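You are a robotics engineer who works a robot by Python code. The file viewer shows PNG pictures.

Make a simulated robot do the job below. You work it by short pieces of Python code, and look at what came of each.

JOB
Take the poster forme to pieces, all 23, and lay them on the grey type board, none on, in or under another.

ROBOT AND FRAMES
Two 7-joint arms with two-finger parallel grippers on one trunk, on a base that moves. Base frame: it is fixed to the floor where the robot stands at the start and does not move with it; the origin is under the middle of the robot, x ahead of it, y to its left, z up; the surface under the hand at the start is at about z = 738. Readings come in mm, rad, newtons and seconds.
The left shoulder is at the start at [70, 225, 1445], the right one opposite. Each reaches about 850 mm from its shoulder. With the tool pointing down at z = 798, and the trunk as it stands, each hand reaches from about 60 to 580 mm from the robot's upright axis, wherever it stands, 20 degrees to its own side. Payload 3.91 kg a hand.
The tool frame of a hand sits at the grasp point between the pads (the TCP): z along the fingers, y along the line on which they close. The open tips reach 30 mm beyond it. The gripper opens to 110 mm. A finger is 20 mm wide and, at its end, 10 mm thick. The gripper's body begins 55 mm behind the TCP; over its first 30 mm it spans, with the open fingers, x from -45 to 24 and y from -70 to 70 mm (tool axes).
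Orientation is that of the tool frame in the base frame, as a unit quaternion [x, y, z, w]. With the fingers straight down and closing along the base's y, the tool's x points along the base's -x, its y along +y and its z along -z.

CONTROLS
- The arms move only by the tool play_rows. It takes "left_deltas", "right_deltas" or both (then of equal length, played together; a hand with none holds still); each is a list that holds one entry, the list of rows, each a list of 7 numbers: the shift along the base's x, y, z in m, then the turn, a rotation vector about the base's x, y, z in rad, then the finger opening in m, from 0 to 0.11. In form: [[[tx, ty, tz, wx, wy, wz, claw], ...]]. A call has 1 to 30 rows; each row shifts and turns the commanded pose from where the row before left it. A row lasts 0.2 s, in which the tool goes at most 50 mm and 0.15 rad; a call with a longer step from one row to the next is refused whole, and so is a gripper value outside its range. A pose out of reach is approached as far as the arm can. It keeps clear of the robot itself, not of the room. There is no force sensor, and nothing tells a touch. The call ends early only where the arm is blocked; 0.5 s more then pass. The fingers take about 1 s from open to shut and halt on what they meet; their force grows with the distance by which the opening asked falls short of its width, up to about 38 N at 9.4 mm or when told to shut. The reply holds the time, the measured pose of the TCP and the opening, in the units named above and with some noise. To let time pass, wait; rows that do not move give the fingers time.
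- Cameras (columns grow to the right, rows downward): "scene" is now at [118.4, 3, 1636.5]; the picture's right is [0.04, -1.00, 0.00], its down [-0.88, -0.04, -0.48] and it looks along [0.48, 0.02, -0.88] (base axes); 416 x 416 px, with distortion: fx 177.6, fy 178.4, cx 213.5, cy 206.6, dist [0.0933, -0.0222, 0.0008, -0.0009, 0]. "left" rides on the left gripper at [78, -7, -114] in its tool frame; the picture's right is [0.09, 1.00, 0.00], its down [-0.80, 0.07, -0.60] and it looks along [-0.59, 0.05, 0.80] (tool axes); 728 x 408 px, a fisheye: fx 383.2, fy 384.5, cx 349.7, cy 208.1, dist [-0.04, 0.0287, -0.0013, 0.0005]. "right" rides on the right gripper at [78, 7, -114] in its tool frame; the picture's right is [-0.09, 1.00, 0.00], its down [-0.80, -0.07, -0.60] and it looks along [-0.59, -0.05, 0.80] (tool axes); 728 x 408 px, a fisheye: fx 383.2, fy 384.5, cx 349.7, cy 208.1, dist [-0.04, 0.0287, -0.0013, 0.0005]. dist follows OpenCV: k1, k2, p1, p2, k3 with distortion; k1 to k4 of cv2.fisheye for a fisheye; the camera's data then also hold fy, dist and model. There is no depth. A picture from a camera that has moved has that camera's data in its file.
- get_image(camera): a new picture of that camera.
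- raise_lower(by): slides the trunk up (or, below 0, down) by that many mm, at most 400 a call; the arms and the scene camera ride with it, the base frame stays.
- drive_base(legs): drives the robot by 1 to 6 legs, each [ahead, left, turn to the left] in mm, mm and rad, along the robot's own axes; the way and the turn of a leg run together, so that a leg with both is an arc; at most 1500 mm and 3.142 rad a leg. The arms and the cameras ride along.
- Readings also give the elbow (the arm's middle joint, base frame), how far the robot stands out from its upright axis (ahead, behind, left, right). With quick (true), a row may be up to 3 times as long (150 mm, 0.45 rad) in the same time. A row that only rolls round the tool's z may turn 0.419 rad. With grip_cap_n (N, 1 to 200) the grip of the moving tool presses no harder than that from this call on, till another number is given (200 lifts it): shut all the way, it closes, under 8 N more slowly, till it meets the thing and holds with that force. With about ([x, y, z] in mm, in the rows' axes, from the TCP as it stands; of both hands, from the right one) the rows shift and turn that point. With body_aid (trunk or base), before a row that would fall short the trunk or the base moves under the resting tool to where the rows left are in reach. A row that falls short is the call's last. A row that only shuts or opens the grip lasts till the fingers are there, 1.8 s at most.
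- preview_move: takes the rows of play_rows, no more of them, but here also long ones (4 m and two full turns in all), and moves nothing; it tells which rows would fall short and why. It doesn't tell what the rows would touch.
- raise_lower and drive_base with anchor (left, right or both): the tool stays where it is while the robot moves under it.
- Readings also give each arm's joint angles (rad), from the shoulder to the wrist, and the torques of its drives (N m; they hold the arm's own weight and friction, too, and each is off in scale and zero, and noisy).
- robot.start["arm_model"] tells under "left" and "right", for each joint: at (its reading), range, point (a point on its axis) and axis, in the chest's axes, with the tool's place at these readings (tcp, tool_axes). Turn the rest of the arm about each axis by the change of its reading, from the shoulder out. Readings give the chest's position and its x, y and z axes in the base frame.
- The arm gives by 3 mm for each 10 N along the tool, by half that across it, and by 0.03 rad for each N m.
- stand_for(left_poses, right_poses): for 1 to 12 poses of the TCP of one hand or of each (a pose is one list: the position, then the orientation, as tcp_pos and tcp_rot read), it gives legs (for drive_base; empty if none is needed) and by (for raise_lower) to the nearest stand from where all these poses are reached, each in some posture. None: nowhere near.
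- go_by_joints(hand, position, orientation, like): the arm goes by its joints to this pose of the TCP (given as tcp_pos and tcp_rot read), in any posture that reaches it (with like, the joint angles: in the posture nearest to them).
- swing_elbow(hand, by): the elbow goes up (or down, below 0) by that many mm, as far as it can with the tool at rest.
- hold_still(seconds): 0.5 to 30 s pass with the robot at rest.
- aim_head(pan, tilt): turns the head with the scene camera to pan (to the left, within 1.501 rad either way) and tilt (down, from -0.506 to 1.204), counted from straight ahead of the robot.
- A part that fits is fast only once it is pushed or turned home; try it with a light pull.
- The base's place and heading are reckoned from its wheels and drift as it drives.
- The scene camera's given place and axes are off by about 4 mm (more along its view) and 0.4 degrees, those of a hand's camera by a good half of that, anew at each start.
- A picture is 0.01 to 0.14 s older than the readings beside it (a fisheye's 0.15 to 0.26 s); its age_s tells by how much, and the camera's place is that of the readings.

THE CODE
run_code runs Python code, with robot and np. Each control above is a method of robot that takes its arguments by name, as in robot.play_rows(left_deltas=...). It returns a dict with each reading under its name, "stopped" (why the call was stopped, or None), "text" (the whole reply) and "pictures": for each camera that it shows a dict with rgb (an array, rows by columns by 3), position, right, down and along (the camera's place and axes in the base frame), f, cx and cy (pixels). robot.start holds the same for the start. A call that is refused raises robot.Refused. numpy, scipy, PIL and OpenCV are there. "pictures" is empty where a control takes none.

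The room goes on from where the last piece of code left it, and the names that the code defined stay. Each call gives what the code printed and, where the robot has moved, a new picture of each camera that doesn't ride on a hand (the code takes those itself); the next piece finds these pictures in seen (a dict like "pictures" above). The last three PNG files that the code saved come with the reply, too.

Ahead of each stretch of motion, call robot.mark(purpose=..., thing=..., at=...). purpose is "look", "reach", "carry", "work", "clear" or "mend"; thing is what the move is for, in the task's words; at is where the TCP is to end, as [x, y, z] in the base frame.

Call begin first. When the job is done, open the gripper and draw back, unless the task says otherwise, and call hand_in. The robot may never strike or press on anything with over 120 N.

Request:
begin()

```text
The code runs in /workdir/runs/start0.
time: 0.0
left_tcp_pos: [256.2, 170.5, 1034.1]
left_tcp_rot: [0.001, 1.0, 0.001, -0.001]
left_gripper_width: 109.9
left_joint angles: [-0.63, 0.194, -0.248, 2.367, 0.042, -1.709, 0.272]
left_joint torques: [-0.24, 0.33, 0.29, 9.16, -0.08, 0.02, 0.03]
left_elbow: [-84.4, 278.8, 1195.1]
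right_tcp_pos: [411.4, -165.7, 982.1]
right_tcp_rot: [0.0, 1.0, 0.001, -0.001]
right_gripper_width: 109.9
right_joint angles: [-0.115, -0.024, -0.091, 1.815, -0.257, -1.705, 0.342]
right_joint torques: [10.52, -1.22, -0.31, 7.49, -0.06, -0.02, 0.03]
right_elbow: [56.1, -217.9, 1146.8]
trunk travel left (down, up): [-940.0, 0.0]
robot x, y, heading: [1.1, -0.7, 0.005]
stands out: [459.0, 265.0, 340.0, 281.0]
chest position: [1.4, 0.4, 1444.6]
chest axes: [[1.0, 0.0, -0.0017], [0.0, 1.0, -0.0002], [0.0017, 0.0002, 1.0]]
head pan, tilt: [0.042, 1.07]
at 0 s; pictures: scene
```

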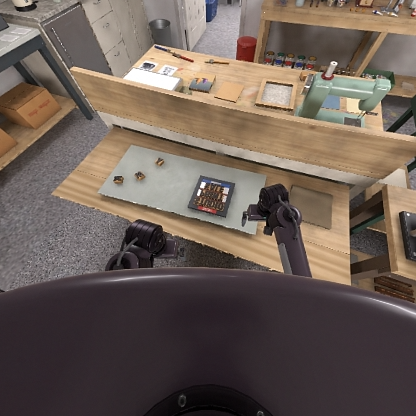

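```python
import cv2, json
from PIL import Image
print({k:(v if k!='pictures' and k!='text' else None) for k,v in robot.start.items()})
def save(n,a,s=1,box=None):
    if box: a=a[box[1]:box[3],box[0]:box[2]]
    a=cv2.resize(a,None,fx=s,fy=s,interpolation=cv2.INTER_CUBIC) if s!=1 else a
    Image.fromarray(a).save(n)
r=robot.get_image(camera='scene'); S0=r['pictures']['scene']; print({k:v for k,v in S0.items() if k!='rgb'})
save('s.png',S0['rgb'],5,(80,125,350,255))
L0=robot.get_image(camera='left')['pictures']['left']; R0=robot.get_image(camera='right')['pictures']['right']
print({k:v for k,v in L0.items() if k!='rgb'})
save('l.png',L0['rgb'],2); save('r.png',R0['rgb'],2)
```

```text
{'stopped': None, 'text': None, 'time': 0.0, 'left_tcp_pos': [256.2, 170.5, 1034.1], 'left_tcp_rot': [0.001, 1.0, 0.001, -0.001], 'left_gripper_width': 109.9, 'left_joint angles': [-0.63, 0.194, -0.248, 2.367, 0.042, -1.709, 0.272], 'left_joint torques': [-0.24, 0.33, 0.29, 9.16, -0.08, 0.02, 0.03], 'left_elbow': [-84.4, 278.8, 1195.1], 'right_tcp_pos': [411.4, -165.7, 982.1], 'right_tcp_rot': [0.0, 1.0, 0.001, -0.001], 'right_gripper_width': 109.9, 'right_joint angles': [-0.115, -0.024, -0.091, 1.815, -0.257, -1.705, 0.342], 'right_joint torques': [10.52, -1.22, -0.31, 7.49, -0.06, -0.02, 0.03], 'right_elbow': [56.1, -217.9, 1146.8], 'trunk travel left (down, up)': [-940.0, 0.0], 'robot x, y, heading': [1.1, -0.7, 0.005], 'stands out': [459.0, 265.0, 340.0, 281.0], 'chest position': [1.4, 0.4, 1444.6], 'chest axes': [[1.0, 0.0, -0.0017], [0.0, 1.0, -0.0002], [0.0017, 0.0002, 1.0]], 'head pan, tilt': [0.042, 1.07], 'pictures': None, 'arm_model': {'left': {'at': [-0.63094, 0.19391, -0.24801, 2.36614, 0.04224, -1.70955, 0.27175], 'range': [[-1.15192, 2.96706], [-0.40143, 2.56563], [-2.56563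, 2.56563], [0.03491, 2.51327], [-1.46608, 1.46608], [-2.00713, 2.00713], [-3.00197, 3.00197]], 'point': [[67.6, 154.7, 0.3], [67.6, 224.7, 0.3], [15.6, 242.1, -71.1], [-90.5, 277.8, -249.8], [180.5, 189.7, -229.6], [252.0, 169.8, -219.1], [252.2, 169.8, -274.1]], 'axis': [[0.0, -1.0, -0.0002], [0.8085, 0.0001, -0.5885], [0.5775, -0.1928, 0.7933], [-0.3084, -0.9512, -0.0067], [-0.1356, 0.037, 0.9901], [-0.2685, -0.9633, -0.0008], [-0.0024, -0.0002, 1.0]], 'slides': [False, False, False, False, False, False, False], 'tcp': [252.5, 169.8, -409.1], 'tool_axes': [[-1.0, 0.0, -0.0024], [0.0, 1.0, 0.0002], [0.0024, 0.0002, -1.0]]}, 'right': {'at': [-0.11589, -0.02374, -0.09163, 1.81479, -0.25691, -1.70519, 0.34296], 'range': [[-1.15192, 2.96706], [-0.40143, 2.56563], [-2.56563, 2.56563], [0.03491, 2.51327], [-1.46608, 1.46608], [-2.00713, 2.00713], [-3.00197, 3.00197]], 'point': [[67.6, -155.3, 0.3], [67.6, -225.3, 0.3], [57.3, -223.1, -89.1], [53.2, -216.3, -299.9], [337.3, -191.7, -282.1], [407.3, -166.7, -271.9], [407.4, -166.7, -326.9]], 'axis': [[0.0, -1.0, -0.0002], [-0.9935, 0.0, 0.1139], [-0.1139, 0.0239, -0.9932], [0.0882, -0.9955, -0.034], [0.1286, 0.0453, -0.9907], [0.3363, -0.9418, 0.0006], [0.0024, 0.0002, -1.0]], 'slides': [False, False, False, False, False, False, False], 'tcp': [407.7, -166.7, -461.9], 'tool_axes': [[-1.0, 0.0, -0.0024], [0.0, 1.0, 0.0002], [0.0024, 0.0002, -1.0]]}}}
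{'position': array([ 118.4,    3. , 1636.5]), 'right': array([ 4.110e-02, -9.992e-01,  1.000e-04]), 'down': array([-0.8772, -0.0361, -0.4788]), 'along': array([ 0.4784,  0.0196, -0.8779]), 'f': 177.6, 'cx': 213.5, 'cy': 206.6, 'fy': 178.4, 'dist': array([ 0.0933, -0.0222,  0.0008, -0.0009,  0.    ]), 'model': 'radial', 'age_s': 0.038}
{'position': array([ 178.8,  163.2, 1149.1]), 'right': array([-0.0879,  0.9961,  0.002 ]), 'down': array([0.802 , 0.0695, 0.5933]), 'along': array([ 0.5908,  0.0537, -0.805 ]), 'f': 383.2, 'cx': 349.7, 'cy': 208.1, 'fy': 384.5, 'dist': array([-0.04  ,  0.0287, -0.0013,  0.0005]), 'model': 'fisheye', 'age_s': 0.201}
at 0 s; pictures: s.png, l.png, r.png
```

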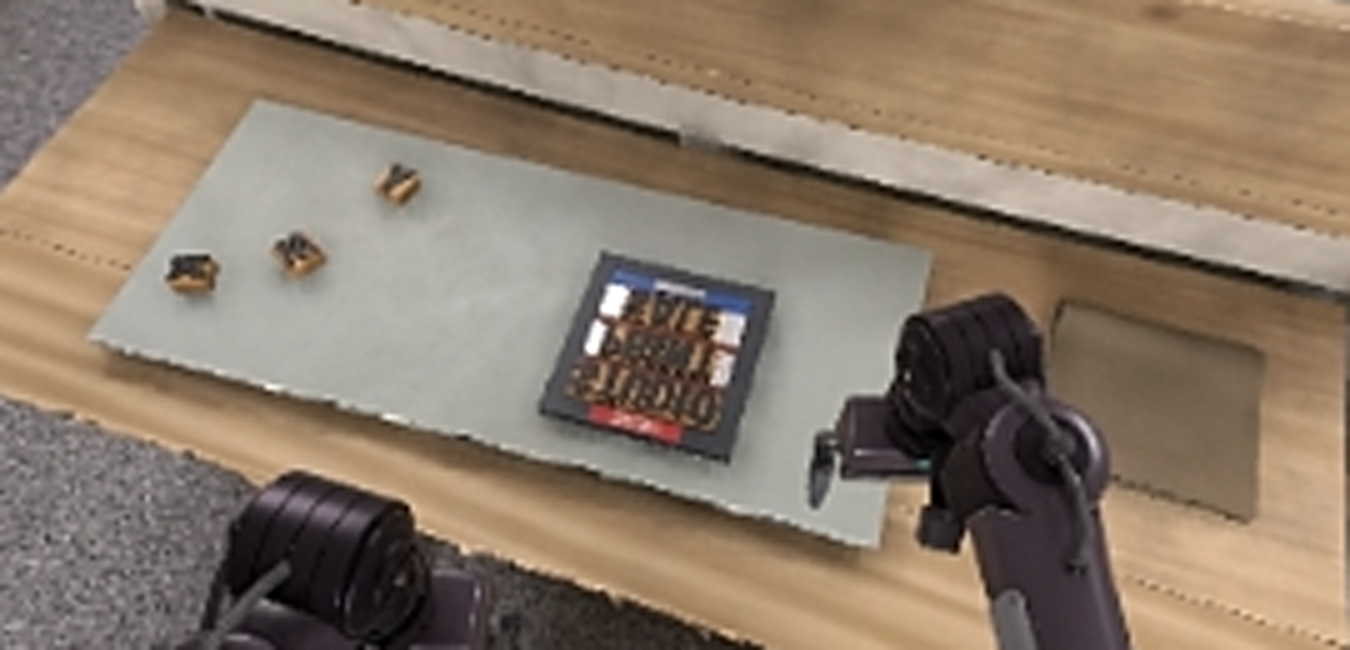

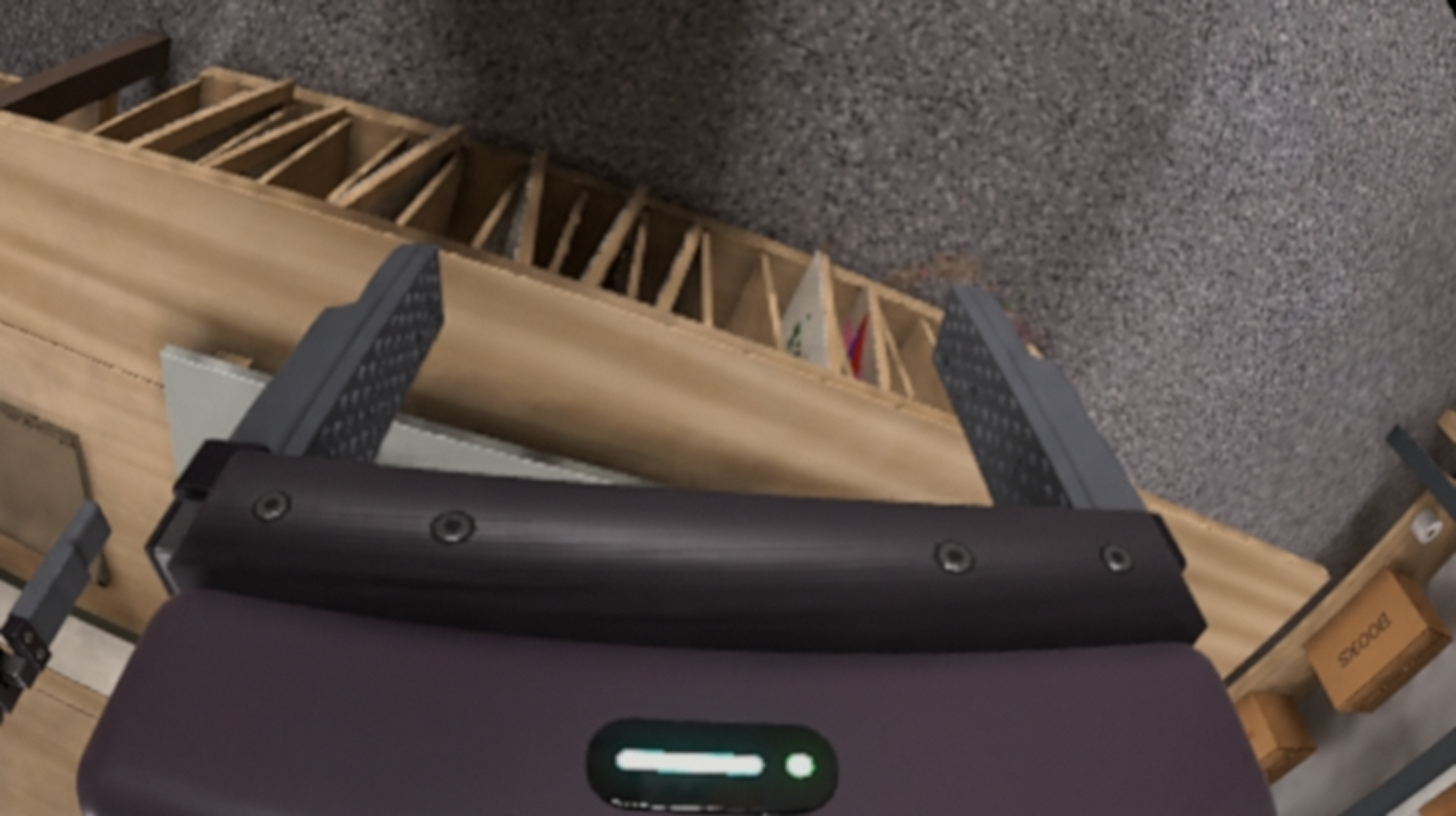

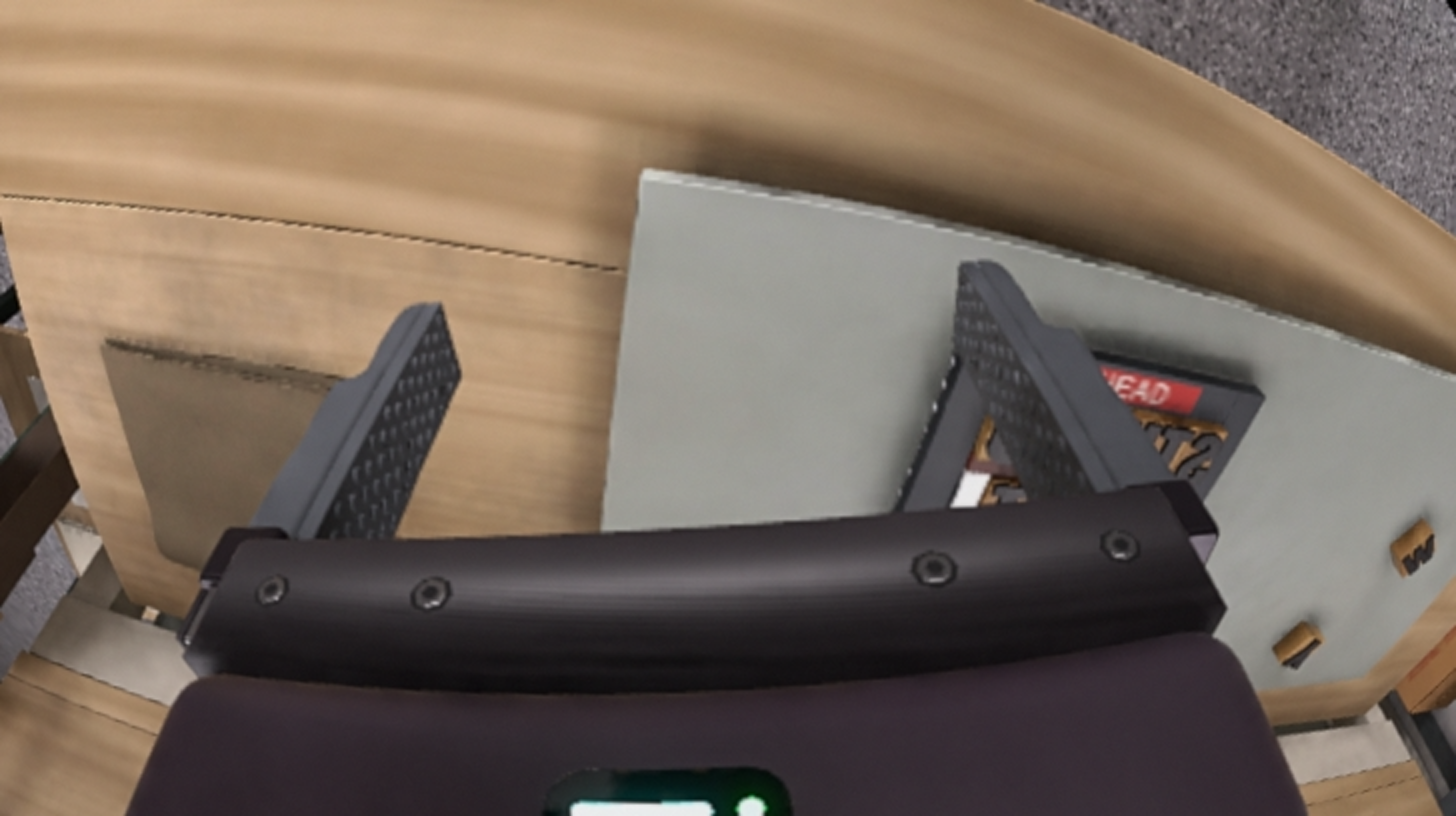

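```python
from scipy.spatial.transform import Rotation as Rot
def Kof(p): return np.array([[p['f'],0,p['cx']],[0,p['fy'],p['cy']],[0,0,1.]])
def Rof(p):
    M=np.array([p['right'],p['down'],p['along']],float).T
    u,s,vt=np.linalg.svd(M); return u@vt
def rays(p,uv):
    uv=np.array(uv,float).reshape(-1,1,2)
    if p['model']=='fisheye': n=cv2.fisheye.undistortPoints(uv,Kof(p),np.array(p['dist'],float))
    else: n=cv2.undistortPointsIter(uv,Kof(p),np.array(p['dist'],float),None,None,(3,100,1e-9))
    n=n.reshape(-1,2); d=np.c_[n,np.ones(len(n))]@Rof(p).T
    return d/np.linalg.norm(d,axis=1)[:,None]
def bp(p,uv,z):
    d=rays(p,uv); o=np.array(p['position'],float)
    return o+d*((z-o[2])/d[:,2])[:,None]
def proj(p,X):
    X=np.array(X,float).reshape(-1,3); c=(X-p['position'])@Rof(p)
    if p['model']=='fisheye':
        r=np.hypot(c[:,0],c[:,1]); th=np.arctan2(r,c[:,2]); k=p['dist']
        td=th*(1+k[0]*th**2+k[1]*th**4+k[2]*th**6+k[3]*th**8); s=td/np.maximum(r,1e-9)
        return np.c_[p['f']*c[:,0]*s+p['cx'],p['fy']*c[:,1]*s+p['cy']]
    x=c[:,0]/c[:,2]; y=c[:,1]/c[:,2]; k1,k2,p1,p2,k3=p['dist']; r2=x*x+y*y
    f=1+k1*r2+k2*r2**2+k3*r2**3
    return np.c_[p['f']*(x*f+2*p1*x*y+p2*(r2+2*x*x))+p['cx'],p['fy']*(y*f+p1*(r2+2*y*y)+2*p2*x*y)+p['cy']]
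def tri(obs):
    A=np.zeros((3,3)); b=np.zeros(3); L=[]
    for p,uv in obs:
        d=rays(p,uv)[0]; M=np.eye(3)-np.outer(d,d); A+=M; b+=M@p['position']; L.append((M,p['position']))
    X=np.linalg.solve(A,b); return X,[round(float(np.linalg.norm(M@(X-o))),2) for M,o in L]
def grab(cam,n=6):
    ps=[robot.get_image(camera=cam)['pictures'][cam] for _ in range(n)]
    p=dict(ps[-1]); p['rgb']=np.mean([q['rgb'] for q in ps],0).round().astype(np.uint8)
    for k in('position','right','down','along'): p[k]=np.mean([q[k] for q in ps],0)
    return p
np.set_printoptions(precision=2,suppress=True,linewidth=160)
S0=grab('scene',10); R0=grab('right'); L0=grab('left')
sp=lambda x,y:(80+(x+.5)/5-.5,125+(y+.5)/5-.5)
hp=lambda x,y:((x+.5)/2-.5,(y+.5)/2-.5)
print(tri([(S0,sp(880,545)),(R0,hp(645,178)),(L0,hp(163,353))]))
print(tri([(S0,sp(540,405)),(R0,hp(1260,390))]))
for z in(738,750,770):
    print(z,'board',bp(S0,[sp(880,545),sp(932,253),sp(257,99),sp(88,337)],z))
    print('frame',bp(S0,[sp(728,457),sp(775,292),sp(603,252),sp(540,405)],z))
save('s.png',S0['rgb'],12,(175,165,250,230))
save('s2.png',S0['rgb'],3)
```

```text
(array([ 441.9 , -196.82,  765.17]), [4.13, 3.45, 3.61])
(array([577.32, 164.27, 785.53]), [4.68, 4.68])
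738 board [[ 455.43 -206.16  738.  ]
 [ 846.14 -298.68  738.  ]
 [1069.9   609.8   738.  ]
 [ 676.82  702.71  738.  ]]
frame [[ 551.09  -44.85  738.  ]
 [ 779.05 -100.75  738.  ]
 [ 832.14  116.84  738.  ]
 [ 608.42  172.55  738.  ]]
750 board [[ 450.93 -203.37  750.  ]
 [ 836.42 -294.65  750.  ]
 [1057.19  601.7   750.  ]
 [ 669.36  693.36  750.  ]]
frame [[545.31 -44.21 750.  ]
 [770.22 -99.37 750.  ]
 [822.6  115.32 750.  ]
 [601.88 170.29 750.  ]]
770 board [[ 443.43 -198.71  770.  ]
 [ 820.22 -287.93  770.  ]
 [1036.01  588.19  770.  ]
 [ 656.93  677.79  770.  ]]
frame [[535.68 -43.14 770.  ]
 [755.52 -97.06 770.  ]
 [806.72 112.79 770.  ]
 [590.97 166.51 770.  ]]
at 0 s; pictures: s.png, s2.png
```

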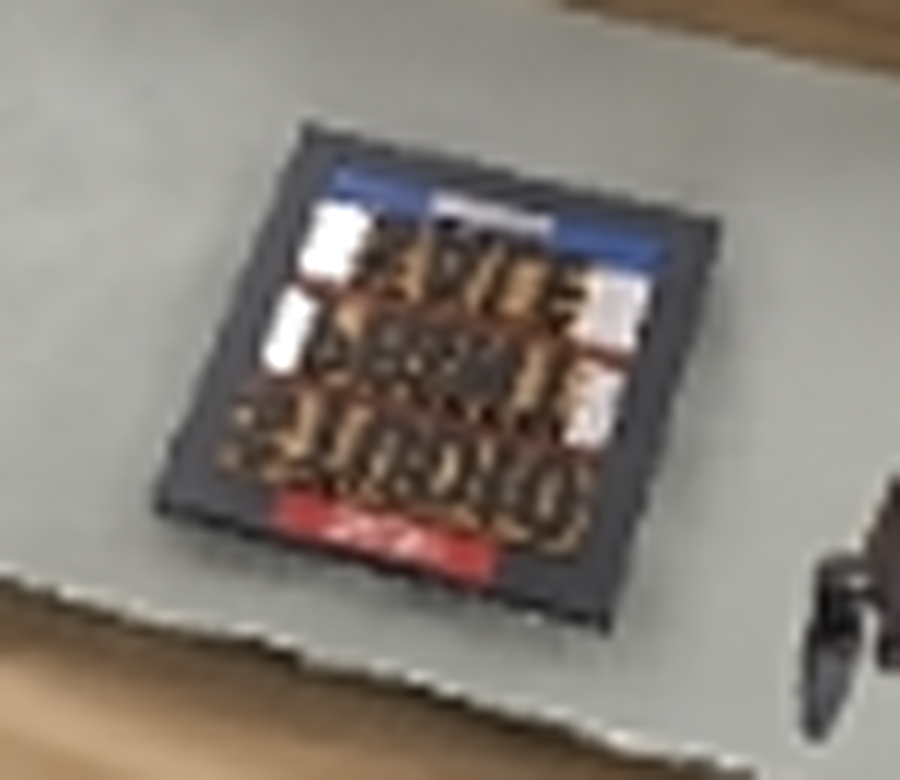

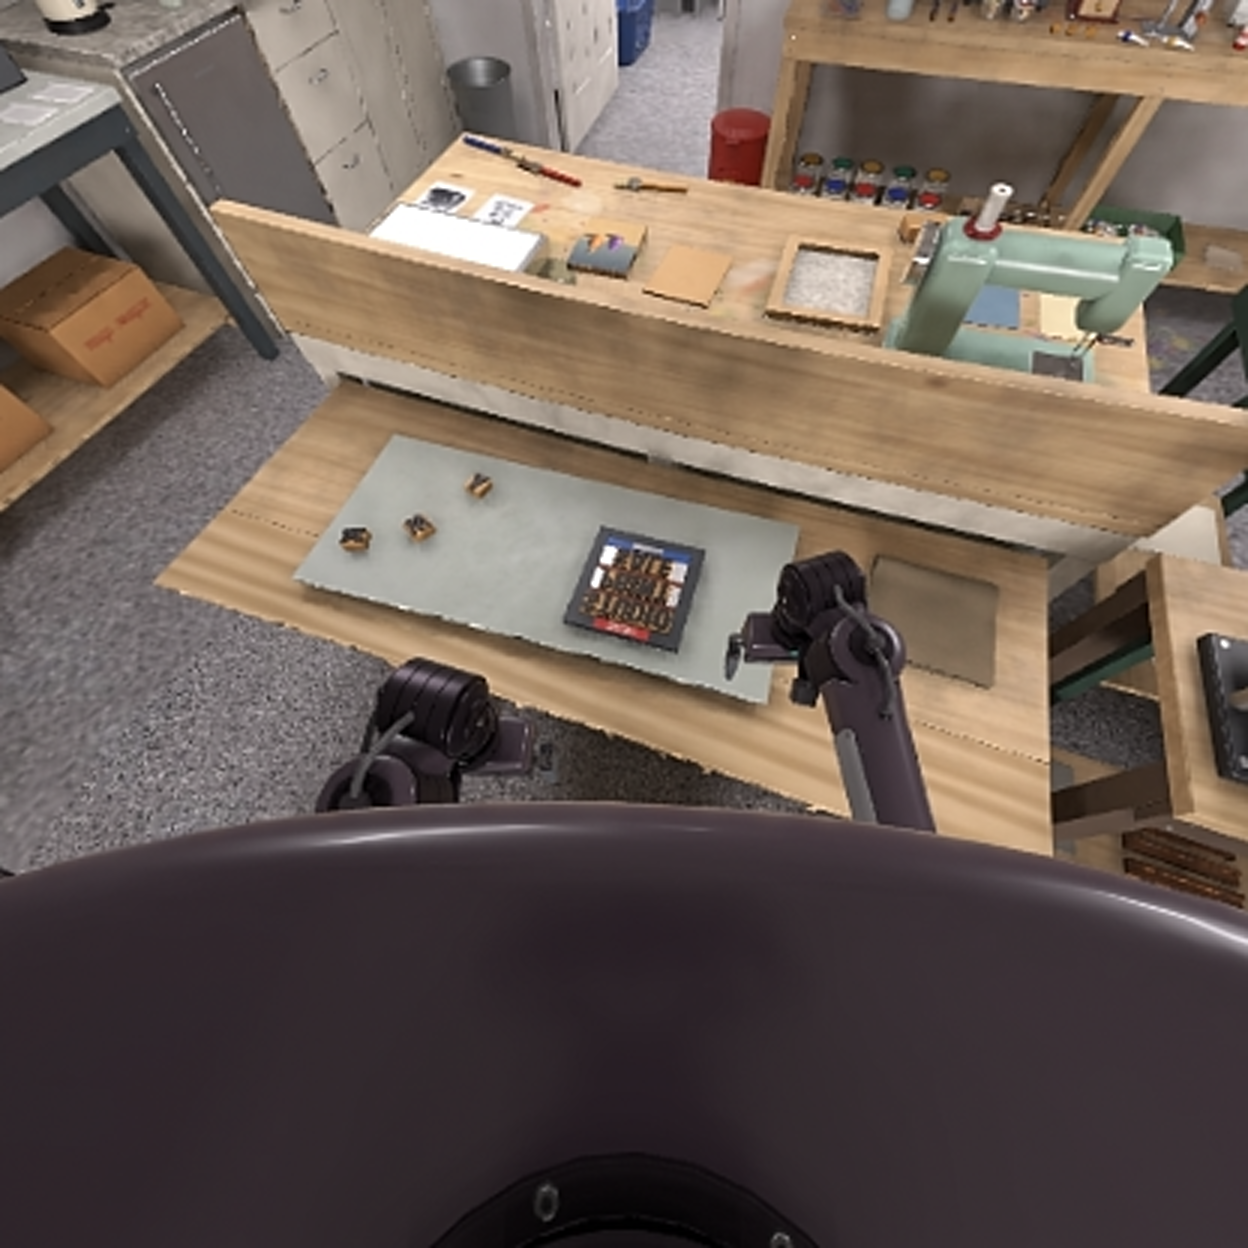

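```python
s3=lambda x,y:((x+.5)/3-.5,(y+.5)/3-.5)
E=bp(S0,[s3(155,583),s3(500,696),s3(820,808)],738); print(E)
print('left cam edge',bp(L0,[hp(10,112),hp(500,268),hp(900,400),hp(1325,570)],738))
print('right cam edge',bp(R0,[hp(1040,3),hp(1250,130),hp(1440,270)],738))
print('back',bp(S0,[s3(335,385),s3(660,470),s3(1045,560)],738))
print('spare',bp(S0,[sp(192,272),sp(298,255),sp(398,185)],780))
th=np.radians(-13.9); ex=np.array([np.cos(th),np.sin(th)]); ey=np.array([-ex[1],ex[0]])
T=lambda P:np.c_[np.atleast_2d(P)[:,:2]@ex,np.atleast_2d(P)[:,:2]@ey]
print('table frame edge',T(E))
print('board',T(bp(S0,[sp(880,545),sp(932,253),sp(257,99),sp(88,337)],765)))
print('frame',T(bp(S0,[sp(728,457),sp(775,292),sp(603,252),sp(540,405)],780)))
print('spare',T(bp(S0,[sp(192,272),sp(298,255),sp(398,185)],780)))
print('back',T(bp(S0,[s3(335,385),s3(660,470),s3(1045,560)],738)))
def qdown(yaw): return (Rot.from_euler('z',yaw)*Rot.from_quat([0,1,0,0])).as_quat()
ps=[[*p,800,*qdown(th)] for p in [(535,-43),(755,-97),(806,112),(590,166)]]
print(robot.stand_for(left_poses=ps)['text'])
print(robot.stand_for(right_poses=ps)['text'])
print(robot.stand_for(left_poses=ps,right_poses=ps)['text'])
```

```text
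[[ 651.69  941.12  738.  ]
 [ 447.01  266.98  738.  ]
 [ 283.28 -273.96  738.  ]]
left cam edge [[ 254.42 -324.6   738.  ]
 [ 380.24   60.64  738.  ]
 [ 455.02  323.64  738.  ]
 [ 634.1   917.75  738.  ]]
right cam edge [[367.25   1.02 738.  ]
 [424.57 144.13 738.  ]
 [509.99 379.55 738.  ]]
back [[1219.87  784.3   738.  ]
 [ 994.53   -2.83  738.  ]
 [ 776.07 -761.95  738.  ]]
spare [[744.86 585.78 780.  ]
 [776.12 472.23 780.  ]
 [890.9  375.22 780.  ]]
table frame edge [[ 406.52 1070.11]
 [ 369.78  366.55]
 [ 340.8  -197.89]]
board [[480.28 -87.05]
 [869.71 -83.12]
 [868.7  824.39]
 [476.95 820.28]]
frame [[525.56  86.17]
 [749.29  86.64]
 [748.59 300.14]
 [528.82 300.46]]
spare [[582.33 747.57]
 [639.94 644.85]
 [774.67 578.25]]
back [[ 995.74 1054.38]
 [ 966.09  236.17]
 [ 936.39 -553.2 ]]
legs: [[150.0, 0.0, 0.0], [0.0, 0.0, -0.524]]
by: -300.0
legs: [[300.0, 225.0, 0.0]]
by: -200.0
legs: None
by: None
at 0 s; pictures: scene
```

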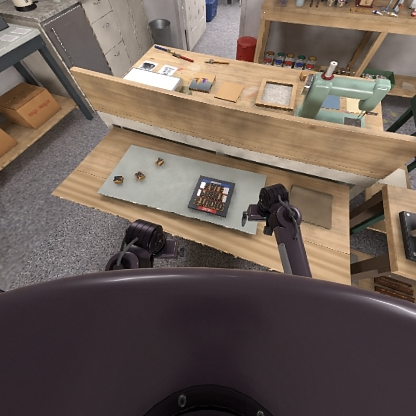

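```python
t2=np.radians(-16.8); n2=np.array([np.cos(t2),np.sin(t2)])
for z in (0,60,120):
    P=bp(L0,[hp(208,68),hp(460,128),hp(700,228),hp(940,312)],z); print(z,P[:,:2]@n2, P[:,:2].round())
print(E[:,:2]@n2)
print(bp(L0,[(x,0) for x in (0,100,200,350,500,700)],0))
print(bp(L0,[(x,0) for x in (0,100,200,350,500,700)],250))
g=(np.clip(L0['rgb']/255.,0,1)**0.6*255).astype(np.uint8)
save('l.png',g,3,(0,0,560,220))
AM=robot.start['arm_model']
def fk(h,q):
    m=AM[h]; R=np.eye(3); t=np.zeros(3); pts=[];axs=[]
    for i in range(7):
        a=np.array(m['axis'][i]); a/=np.linalg.norm(a); p=np.array(m['point'][i])
        pts.append(R@p+t); axs.append(R@a)
        Ri=Rot.from_rotvec(a*(q[i]-m['at'][i])).as_matrix()
        t=t+R@(p-Ri@p); R=R@Ri
    return R@np.array(m['tcp'])+t, R@np.array(m['tool_axes']).T, np.array(pts), np.array(axs)
p,R,pts,axs=fk('left',AM['left']['at']); print(np.linalg.norm(pts[3]-pts[1]),np.linalg.norm(pts[5]-pts[3]),np.linalg.norm(p-pts[5]))
from scipy.optimize import least_squares
def ik(h,pos,Rm,q0=None,w=0.5):
    m=AM[h]; rg=np.array(m['range']); q0=np.array(m['at'] if q0 is None else q0); q0=np.clip(q0,rg[:,0]+.031,rg[:,1]-.031)
    def f(q):
        p,R,_,_=fk(h,q); return np.r_[p-pos,300*Rot.from_matrix(R@Rm.T).as_rotvec(),w*(q-q0)]
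    s=least_squares(f,q0,bounds=(rg[:,0]+.03,rg[:,1]-.03)); return s.x,np.linalg.norm(s.fun[:6])
Rd=Rot.from_quat([0,1,0,0]).as_matrix()
for dz in(-600,-500,-400,-350,-300,-250):
    out=[]
    for y in(425,325,225,125,25):
        best=None
        for x in range(450,760,10):
            q,e=ik('left',np.array([x,y,dz]),Rd)
            if e<1: best=(x,int(fk('left',q)[2][3][2]-dz))
            else: break
        out.append(best)
    print(dz,out)
```

```text
0 [540.6  528.42 560.48 540.  ] [[ 368. -651.]
 [ 496. -184.]
 [ 648.  207.]
 [ 758.  642.]]
60 [518.85 507.31 537.69 518.28] [[ 358. -609.]
 [ 480. -166.]
 [ 623.  205.]
 [ 728.  617.]]
120 [497.1  486.19 514.9  496.56] [[ 348. -566.]
 [ 463. -148.]
 [ 599.  202.]
 [ 697.  592.]]
[351.86 350.77 350.38]
[[  162.08 -1169.48     0.  ]
 [  247.78  -654.2      0.  ]
 [  285.49  -279.36     0.  ]
 [  280.37   175.34     0.  ]
 [  205.55   624.87     0.  ]
 [  -73.86  1486.68     0.  ]]
[[ 165.72 -879.54  250.  ]
 [ 232.78 -476.37  250.  ]
 [ 262.28 -183.08  250.  ]
 [ 258.28  172.7   250.  ]
 [ 199.73  524.43  250.  ]
 [ -18.89 1198.74  250.  ]]
300.60810035659387 360.4340993857268 190.00065789359786
-600 [(540, 387), (570, 384), (580, 383), (570, 382), (540, 384)]
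-500 [(610, 325), (640, 335), (650, 341), (640, 334), (610, 323)]
-400 [(660, 284), (680, 263), (690, 269), (680, 262), (660, 282)]
-350 [None, None, None, None, None]
-300 [None, None, None, None, None]
-250 [None, None, None, None, None]
at 0 s; pictures: l.png
```

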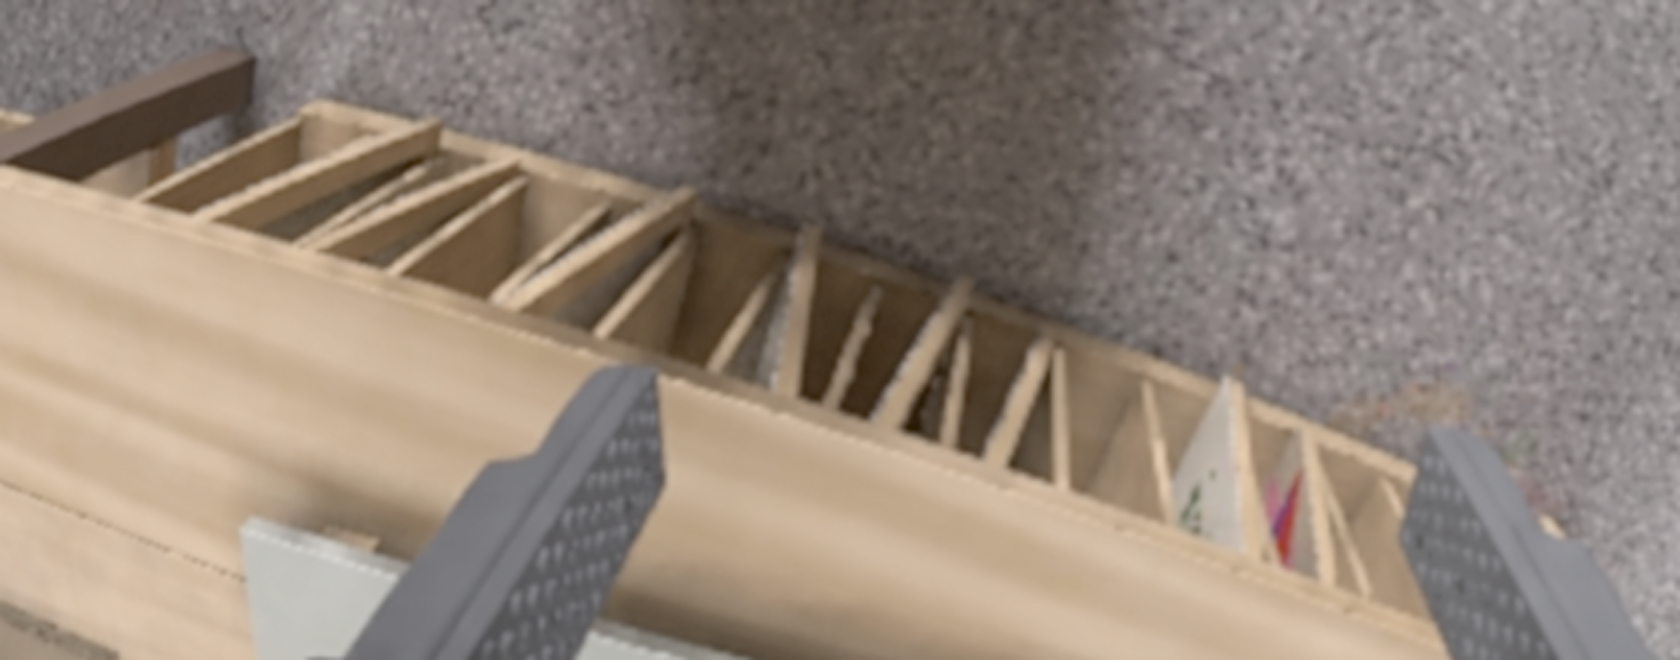

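```python
tgt=135*ex+193*ey; cur=np.array([1.1,-0.7]); h0=0.005
d=Rot.from_euler('z',-h0).apply([*(tgt-cur),0])[:2]; a=th-h0
V=np.array([[np.sin(a)/a,-(1-np.cos(a))/a],[(1-np.cos(a))/a,np.sin(a)/a]])
leg=np.linalg.solve(V,d); print(leg,a)
robot.mark(purpose='reach',thing='poster forme',at=[*(546*ex+27*ey),982])
r=robot.drive_base(legs=[[float(leg[0]),float(leg[1]),float(a)]]); print(r['text']); ST=r
S1=grab('scene',8); R1=grab('right'); L1=grab('left')
save('s.png',S1['rgb'],4,(60,120,360,300)); save('r.png',R1['rgb'],2); save('l.png',L1['rgb'],2)
```

```text
[157.02 175.87] -0.24760076602721182
time: 2.4
left_tcp_pos: [465.2, 255.7, 1034.9]
left_tcp_rot: [0.12, 0.993, -0.001, -0.002]
left_gripper_width: 109.9
left_joint angles: [-0.63, 0.192, -0.248, 2.367, 0.042, -1.71, 0.271]
left_joint torques: [-0.64, 0.67, -0.31, 9.3, -0.05, 0.12, 0.06]
left_elbow: [154.5, 442.6, 1194.9]
right_tcp_pos: [535.6, -108.2, 981.0]
right_tcp_rot: [0.119, 0.993, 0.0, 0.001]
right_gripper_width: 109.9
right_joint angles: [-0.117, -0.024, -0.091, 1.815, -0.257, -1.707, 0.342]
right_joint torques: [9.8, -0.44, -0.41, 7.61, -0.13, 0.0, 0.06]
right_elbow: [179.1, -69.8, 1144.0]
trunk travel left (down, up): [-940.0, 0.0]
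robot x, y, heading: [175.8, 151.2, -0.239]
stands out: [459.0, 265.0, 340.0, 280.0]
chest position: [179.6, 151.8, 1444.2]
chest axes: [[0.9715, -0.2372, -0.0024], [0.2372, 0.9715, -0.0007], [0.0025, 0.0001, 1.0]]
head pan, tilt: [0.042, 1.07]
at 2 s; pictures: scene, s.png, r.png, l.png
```

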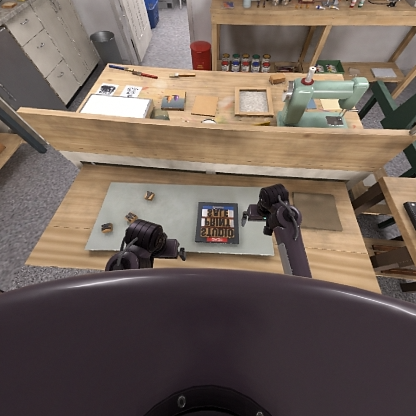

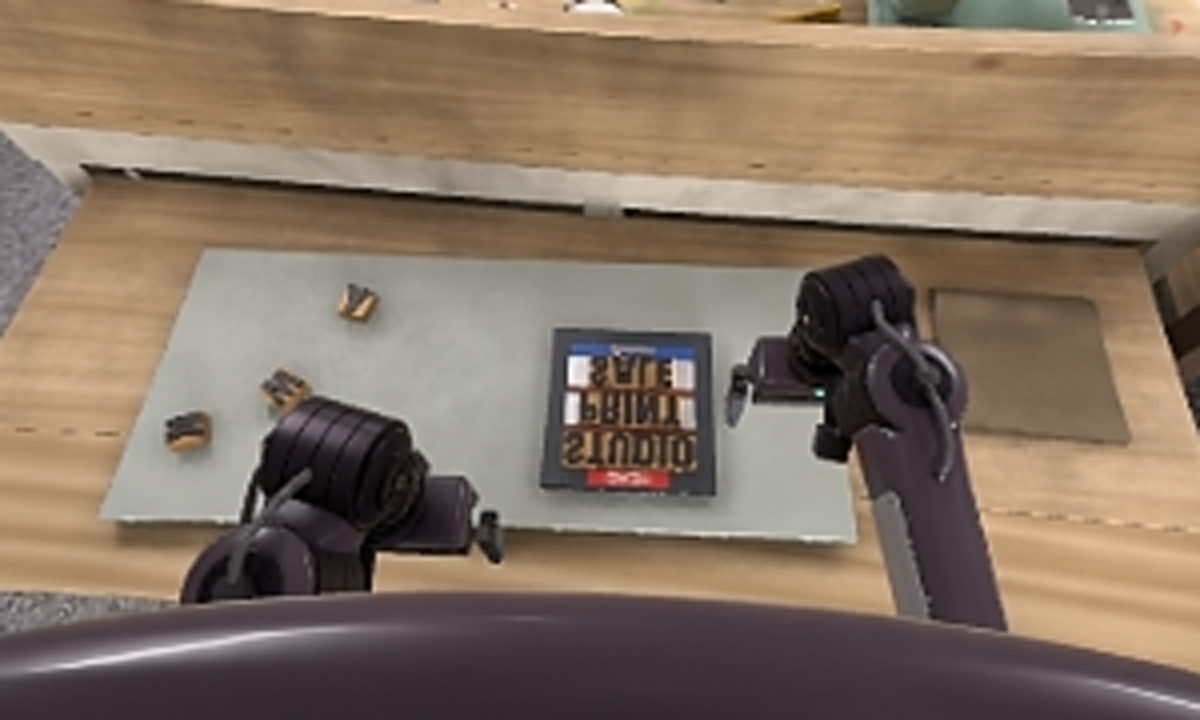

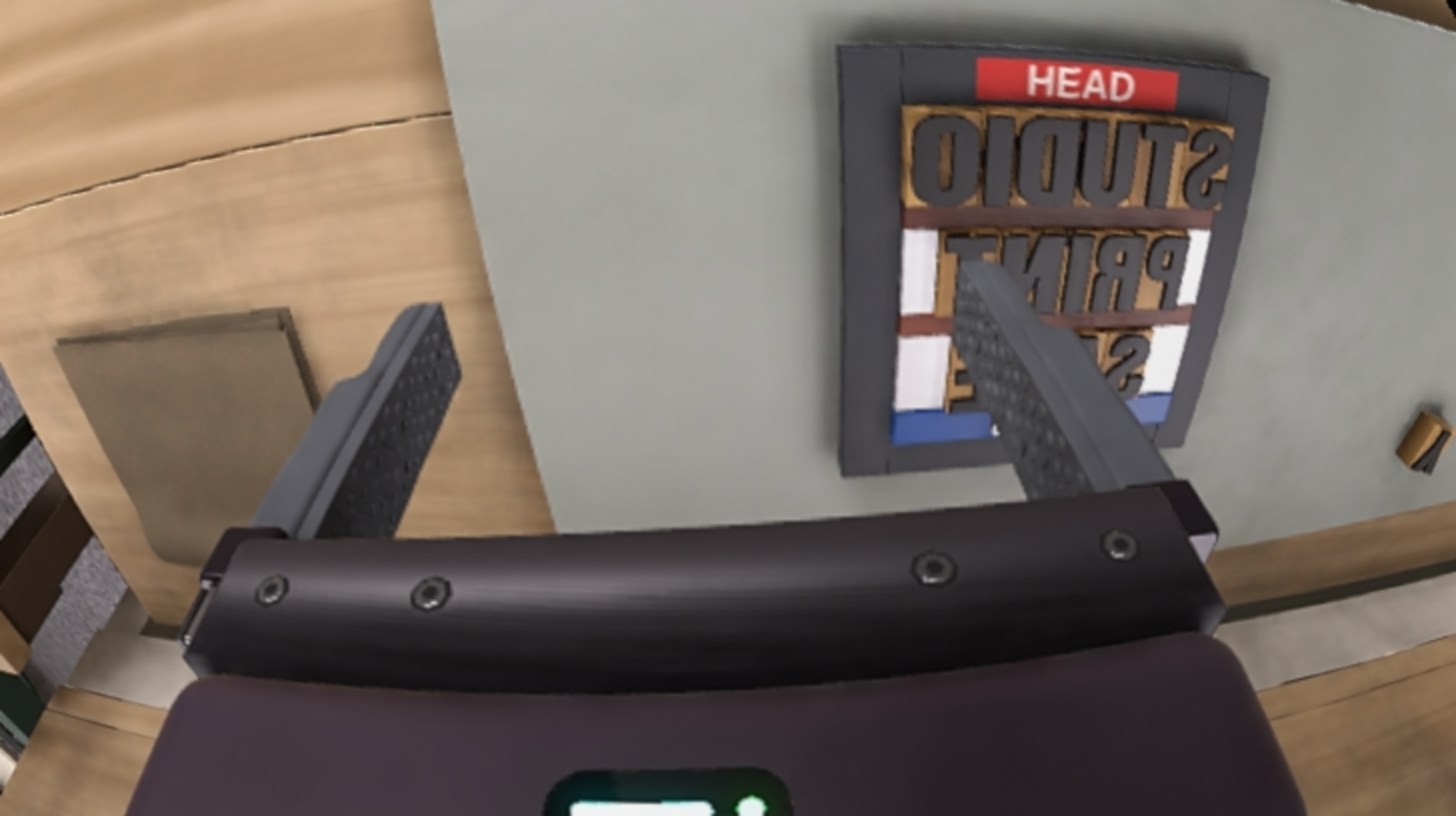

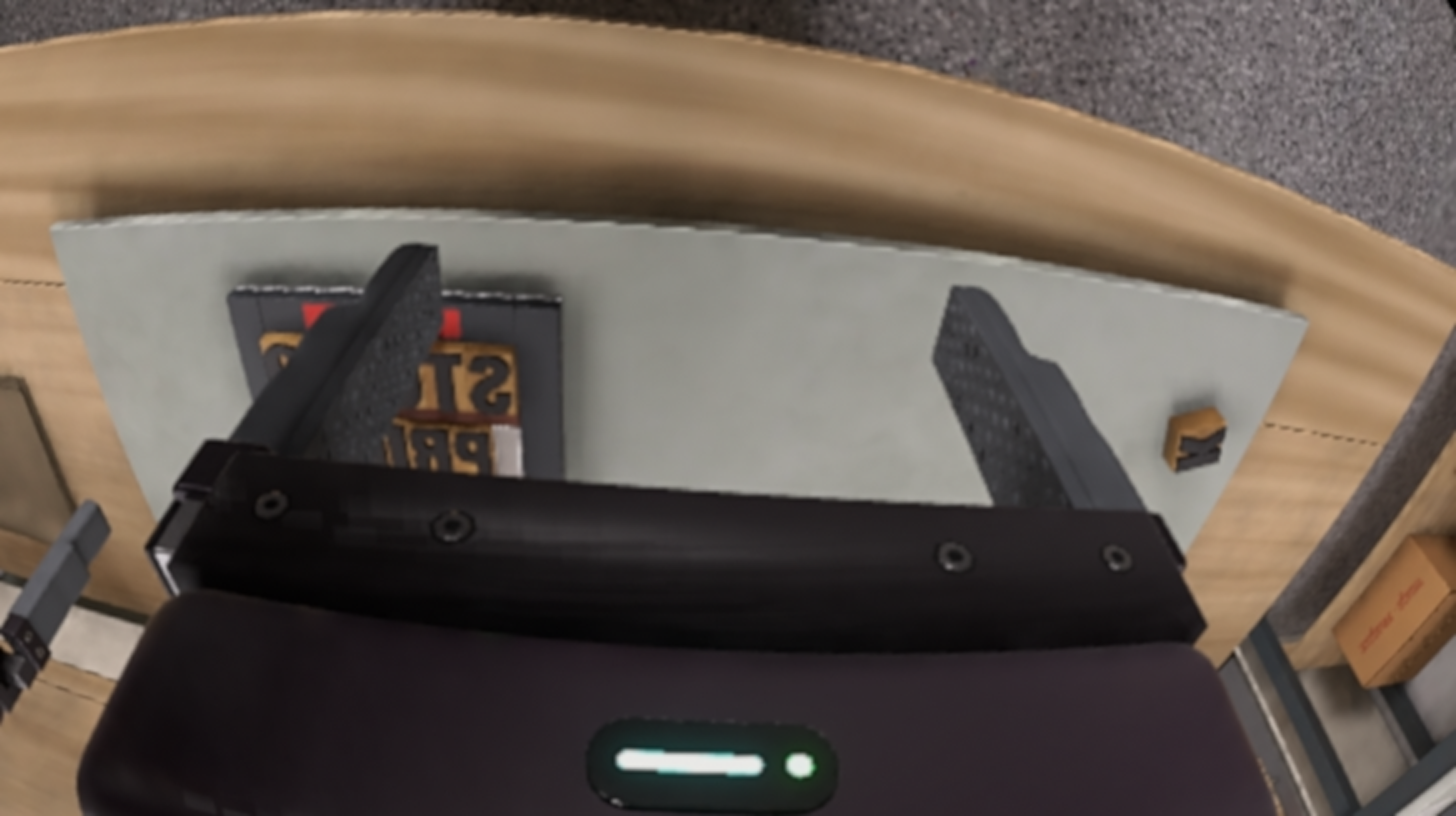

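```python
RB=Rot.from_euler('z',th)
def W(p): return RB.apply(np.array(p,float))      # board axes -> base frame
def B(p): return RB.inv().apply(np.array(p,float))
def ori(yaw=0,pitch=0,roll=0):
    # yaw about z (deg), pitch>0: tips lean ahead (tool -x side), roll about tool x
    return RB*Rot.from_euler('z',yaw,degrees=True)*Rot.from_euler('y',-pitch,degrees=True)*Rot.from_euler('x',roll,degrees=True)*Rot.from_quat([0,1,0,0])
def meas(h,r=None):
    r=r or ST; return B(r[h+'_tcp_pos']),Rot.from_quat(r[h+'_tcp_rot']),r[h+'_gripper_width']
CMD={h:[meas(h)[0],meas(h)[1],110.] for h in('left','right')}
def plan(h,wps,start=None):
    # wps: (pos, rot or None, claw or None, step mm)
    p,R,c=start or CMD[h]; p=np.array(p,float); out=[]
    for q,Rq,cq,step in wps:
        q=p if q is None else np.array(q,float); Rq=R if Rq is None else Rq; cq=c if cq is None else cq
        rv=(Rq*R.inv()).as_rotvec()
        n=max(1,int(np.ceil(np.linalg.norm(q-p)/step-1e-6)),int(np.ceil(np.linalg.norm(rv)/0.14)))
        for i in range(1,n+1): out.append((p+(q-p)*i/n,Rot.from_rotvec(rv*i/n)*R,c+(cq-c)*i/n))
        p,R,c=q,Rq,cq
    return out
def torows(h,poses):
    p,R,c=CMD[h]; rows=[]
    for q,Rq,cq in poses:
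        rows.append([*map(float,W(q-p)/1000),*map(float,(Rq*R.inv()).as_rotvec()),float(np.clip(cq/1000,0,.11))]); p,R=q,Rq
    return rows
def show(h):
    p,R,c=meas(h); e=np.degrees(B((R*CMD[h][1].inv()).as_rotvec()))
    print(h,'t',ST['time'],'pos',p,'err',p-CMD[h][0],'rot err',e,'grip',c,'elbow',B(ST[h+'_elbow']).round(),'chest z',ST['chest position'][2],'STOP '+str(ST['stopped']) if ST['stopped'] else '')
def play(left=None,right=None,preview=False,**kw):
    global ST
    P={h:list(x) for h,x in(('left',left),('right',right)) if x}
    n=max(len(x) for x in P.values())
    for x in P.values(): x+= [x[-1]]*(n-len(x))
    for i in range(0,n,30):
        args={h+'_deltas':[torows(h,x[i:i+30])] for h,x in P.items()}
        if preview: print(robot.preview_move(**args)['text']); return
        ST=robot.play_rows(**args,**kw)
        for h,x in P.items(): CMD[h]=list(x[i:i+30][-1])
        if ST['stopped']:
            print(ST['text'])
            for h in P: CMD[h][0],CMD[h][1]=meas(h)[:2]
            return False
    for h in P: show(h)
    return True
def mark(pu,thing,at): robot.mark(purpose=pu,thing=thing,at=[round(float(x),1) for x in W(at)])
print(meas('right')[0],meas('left')[0])
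mark('reach','poster forme',(585,188,940))
play(right=plan('right',[((585,188,940),ori(),110,40)]))
R2=grab('right',8); save('r.png',R2['rgb'],2); save('r2.png',R2['rgb'][::-1,::-1],4,(200,130,560,408))
```

```text
[545.91  23.63 981.  ] [ 390.15  359.97 1034.9 ]
right t 3.9 pos [585.59 188.39 937.6 ] err [ 0.59  0.39 -2.4 ] rot err [-0.01  0.11  0.12] grip 109.9 elbow [ 273.    5. 1154.] chest z 1445.6
at 4 s; pictures: scene, r.png, r2.png
```

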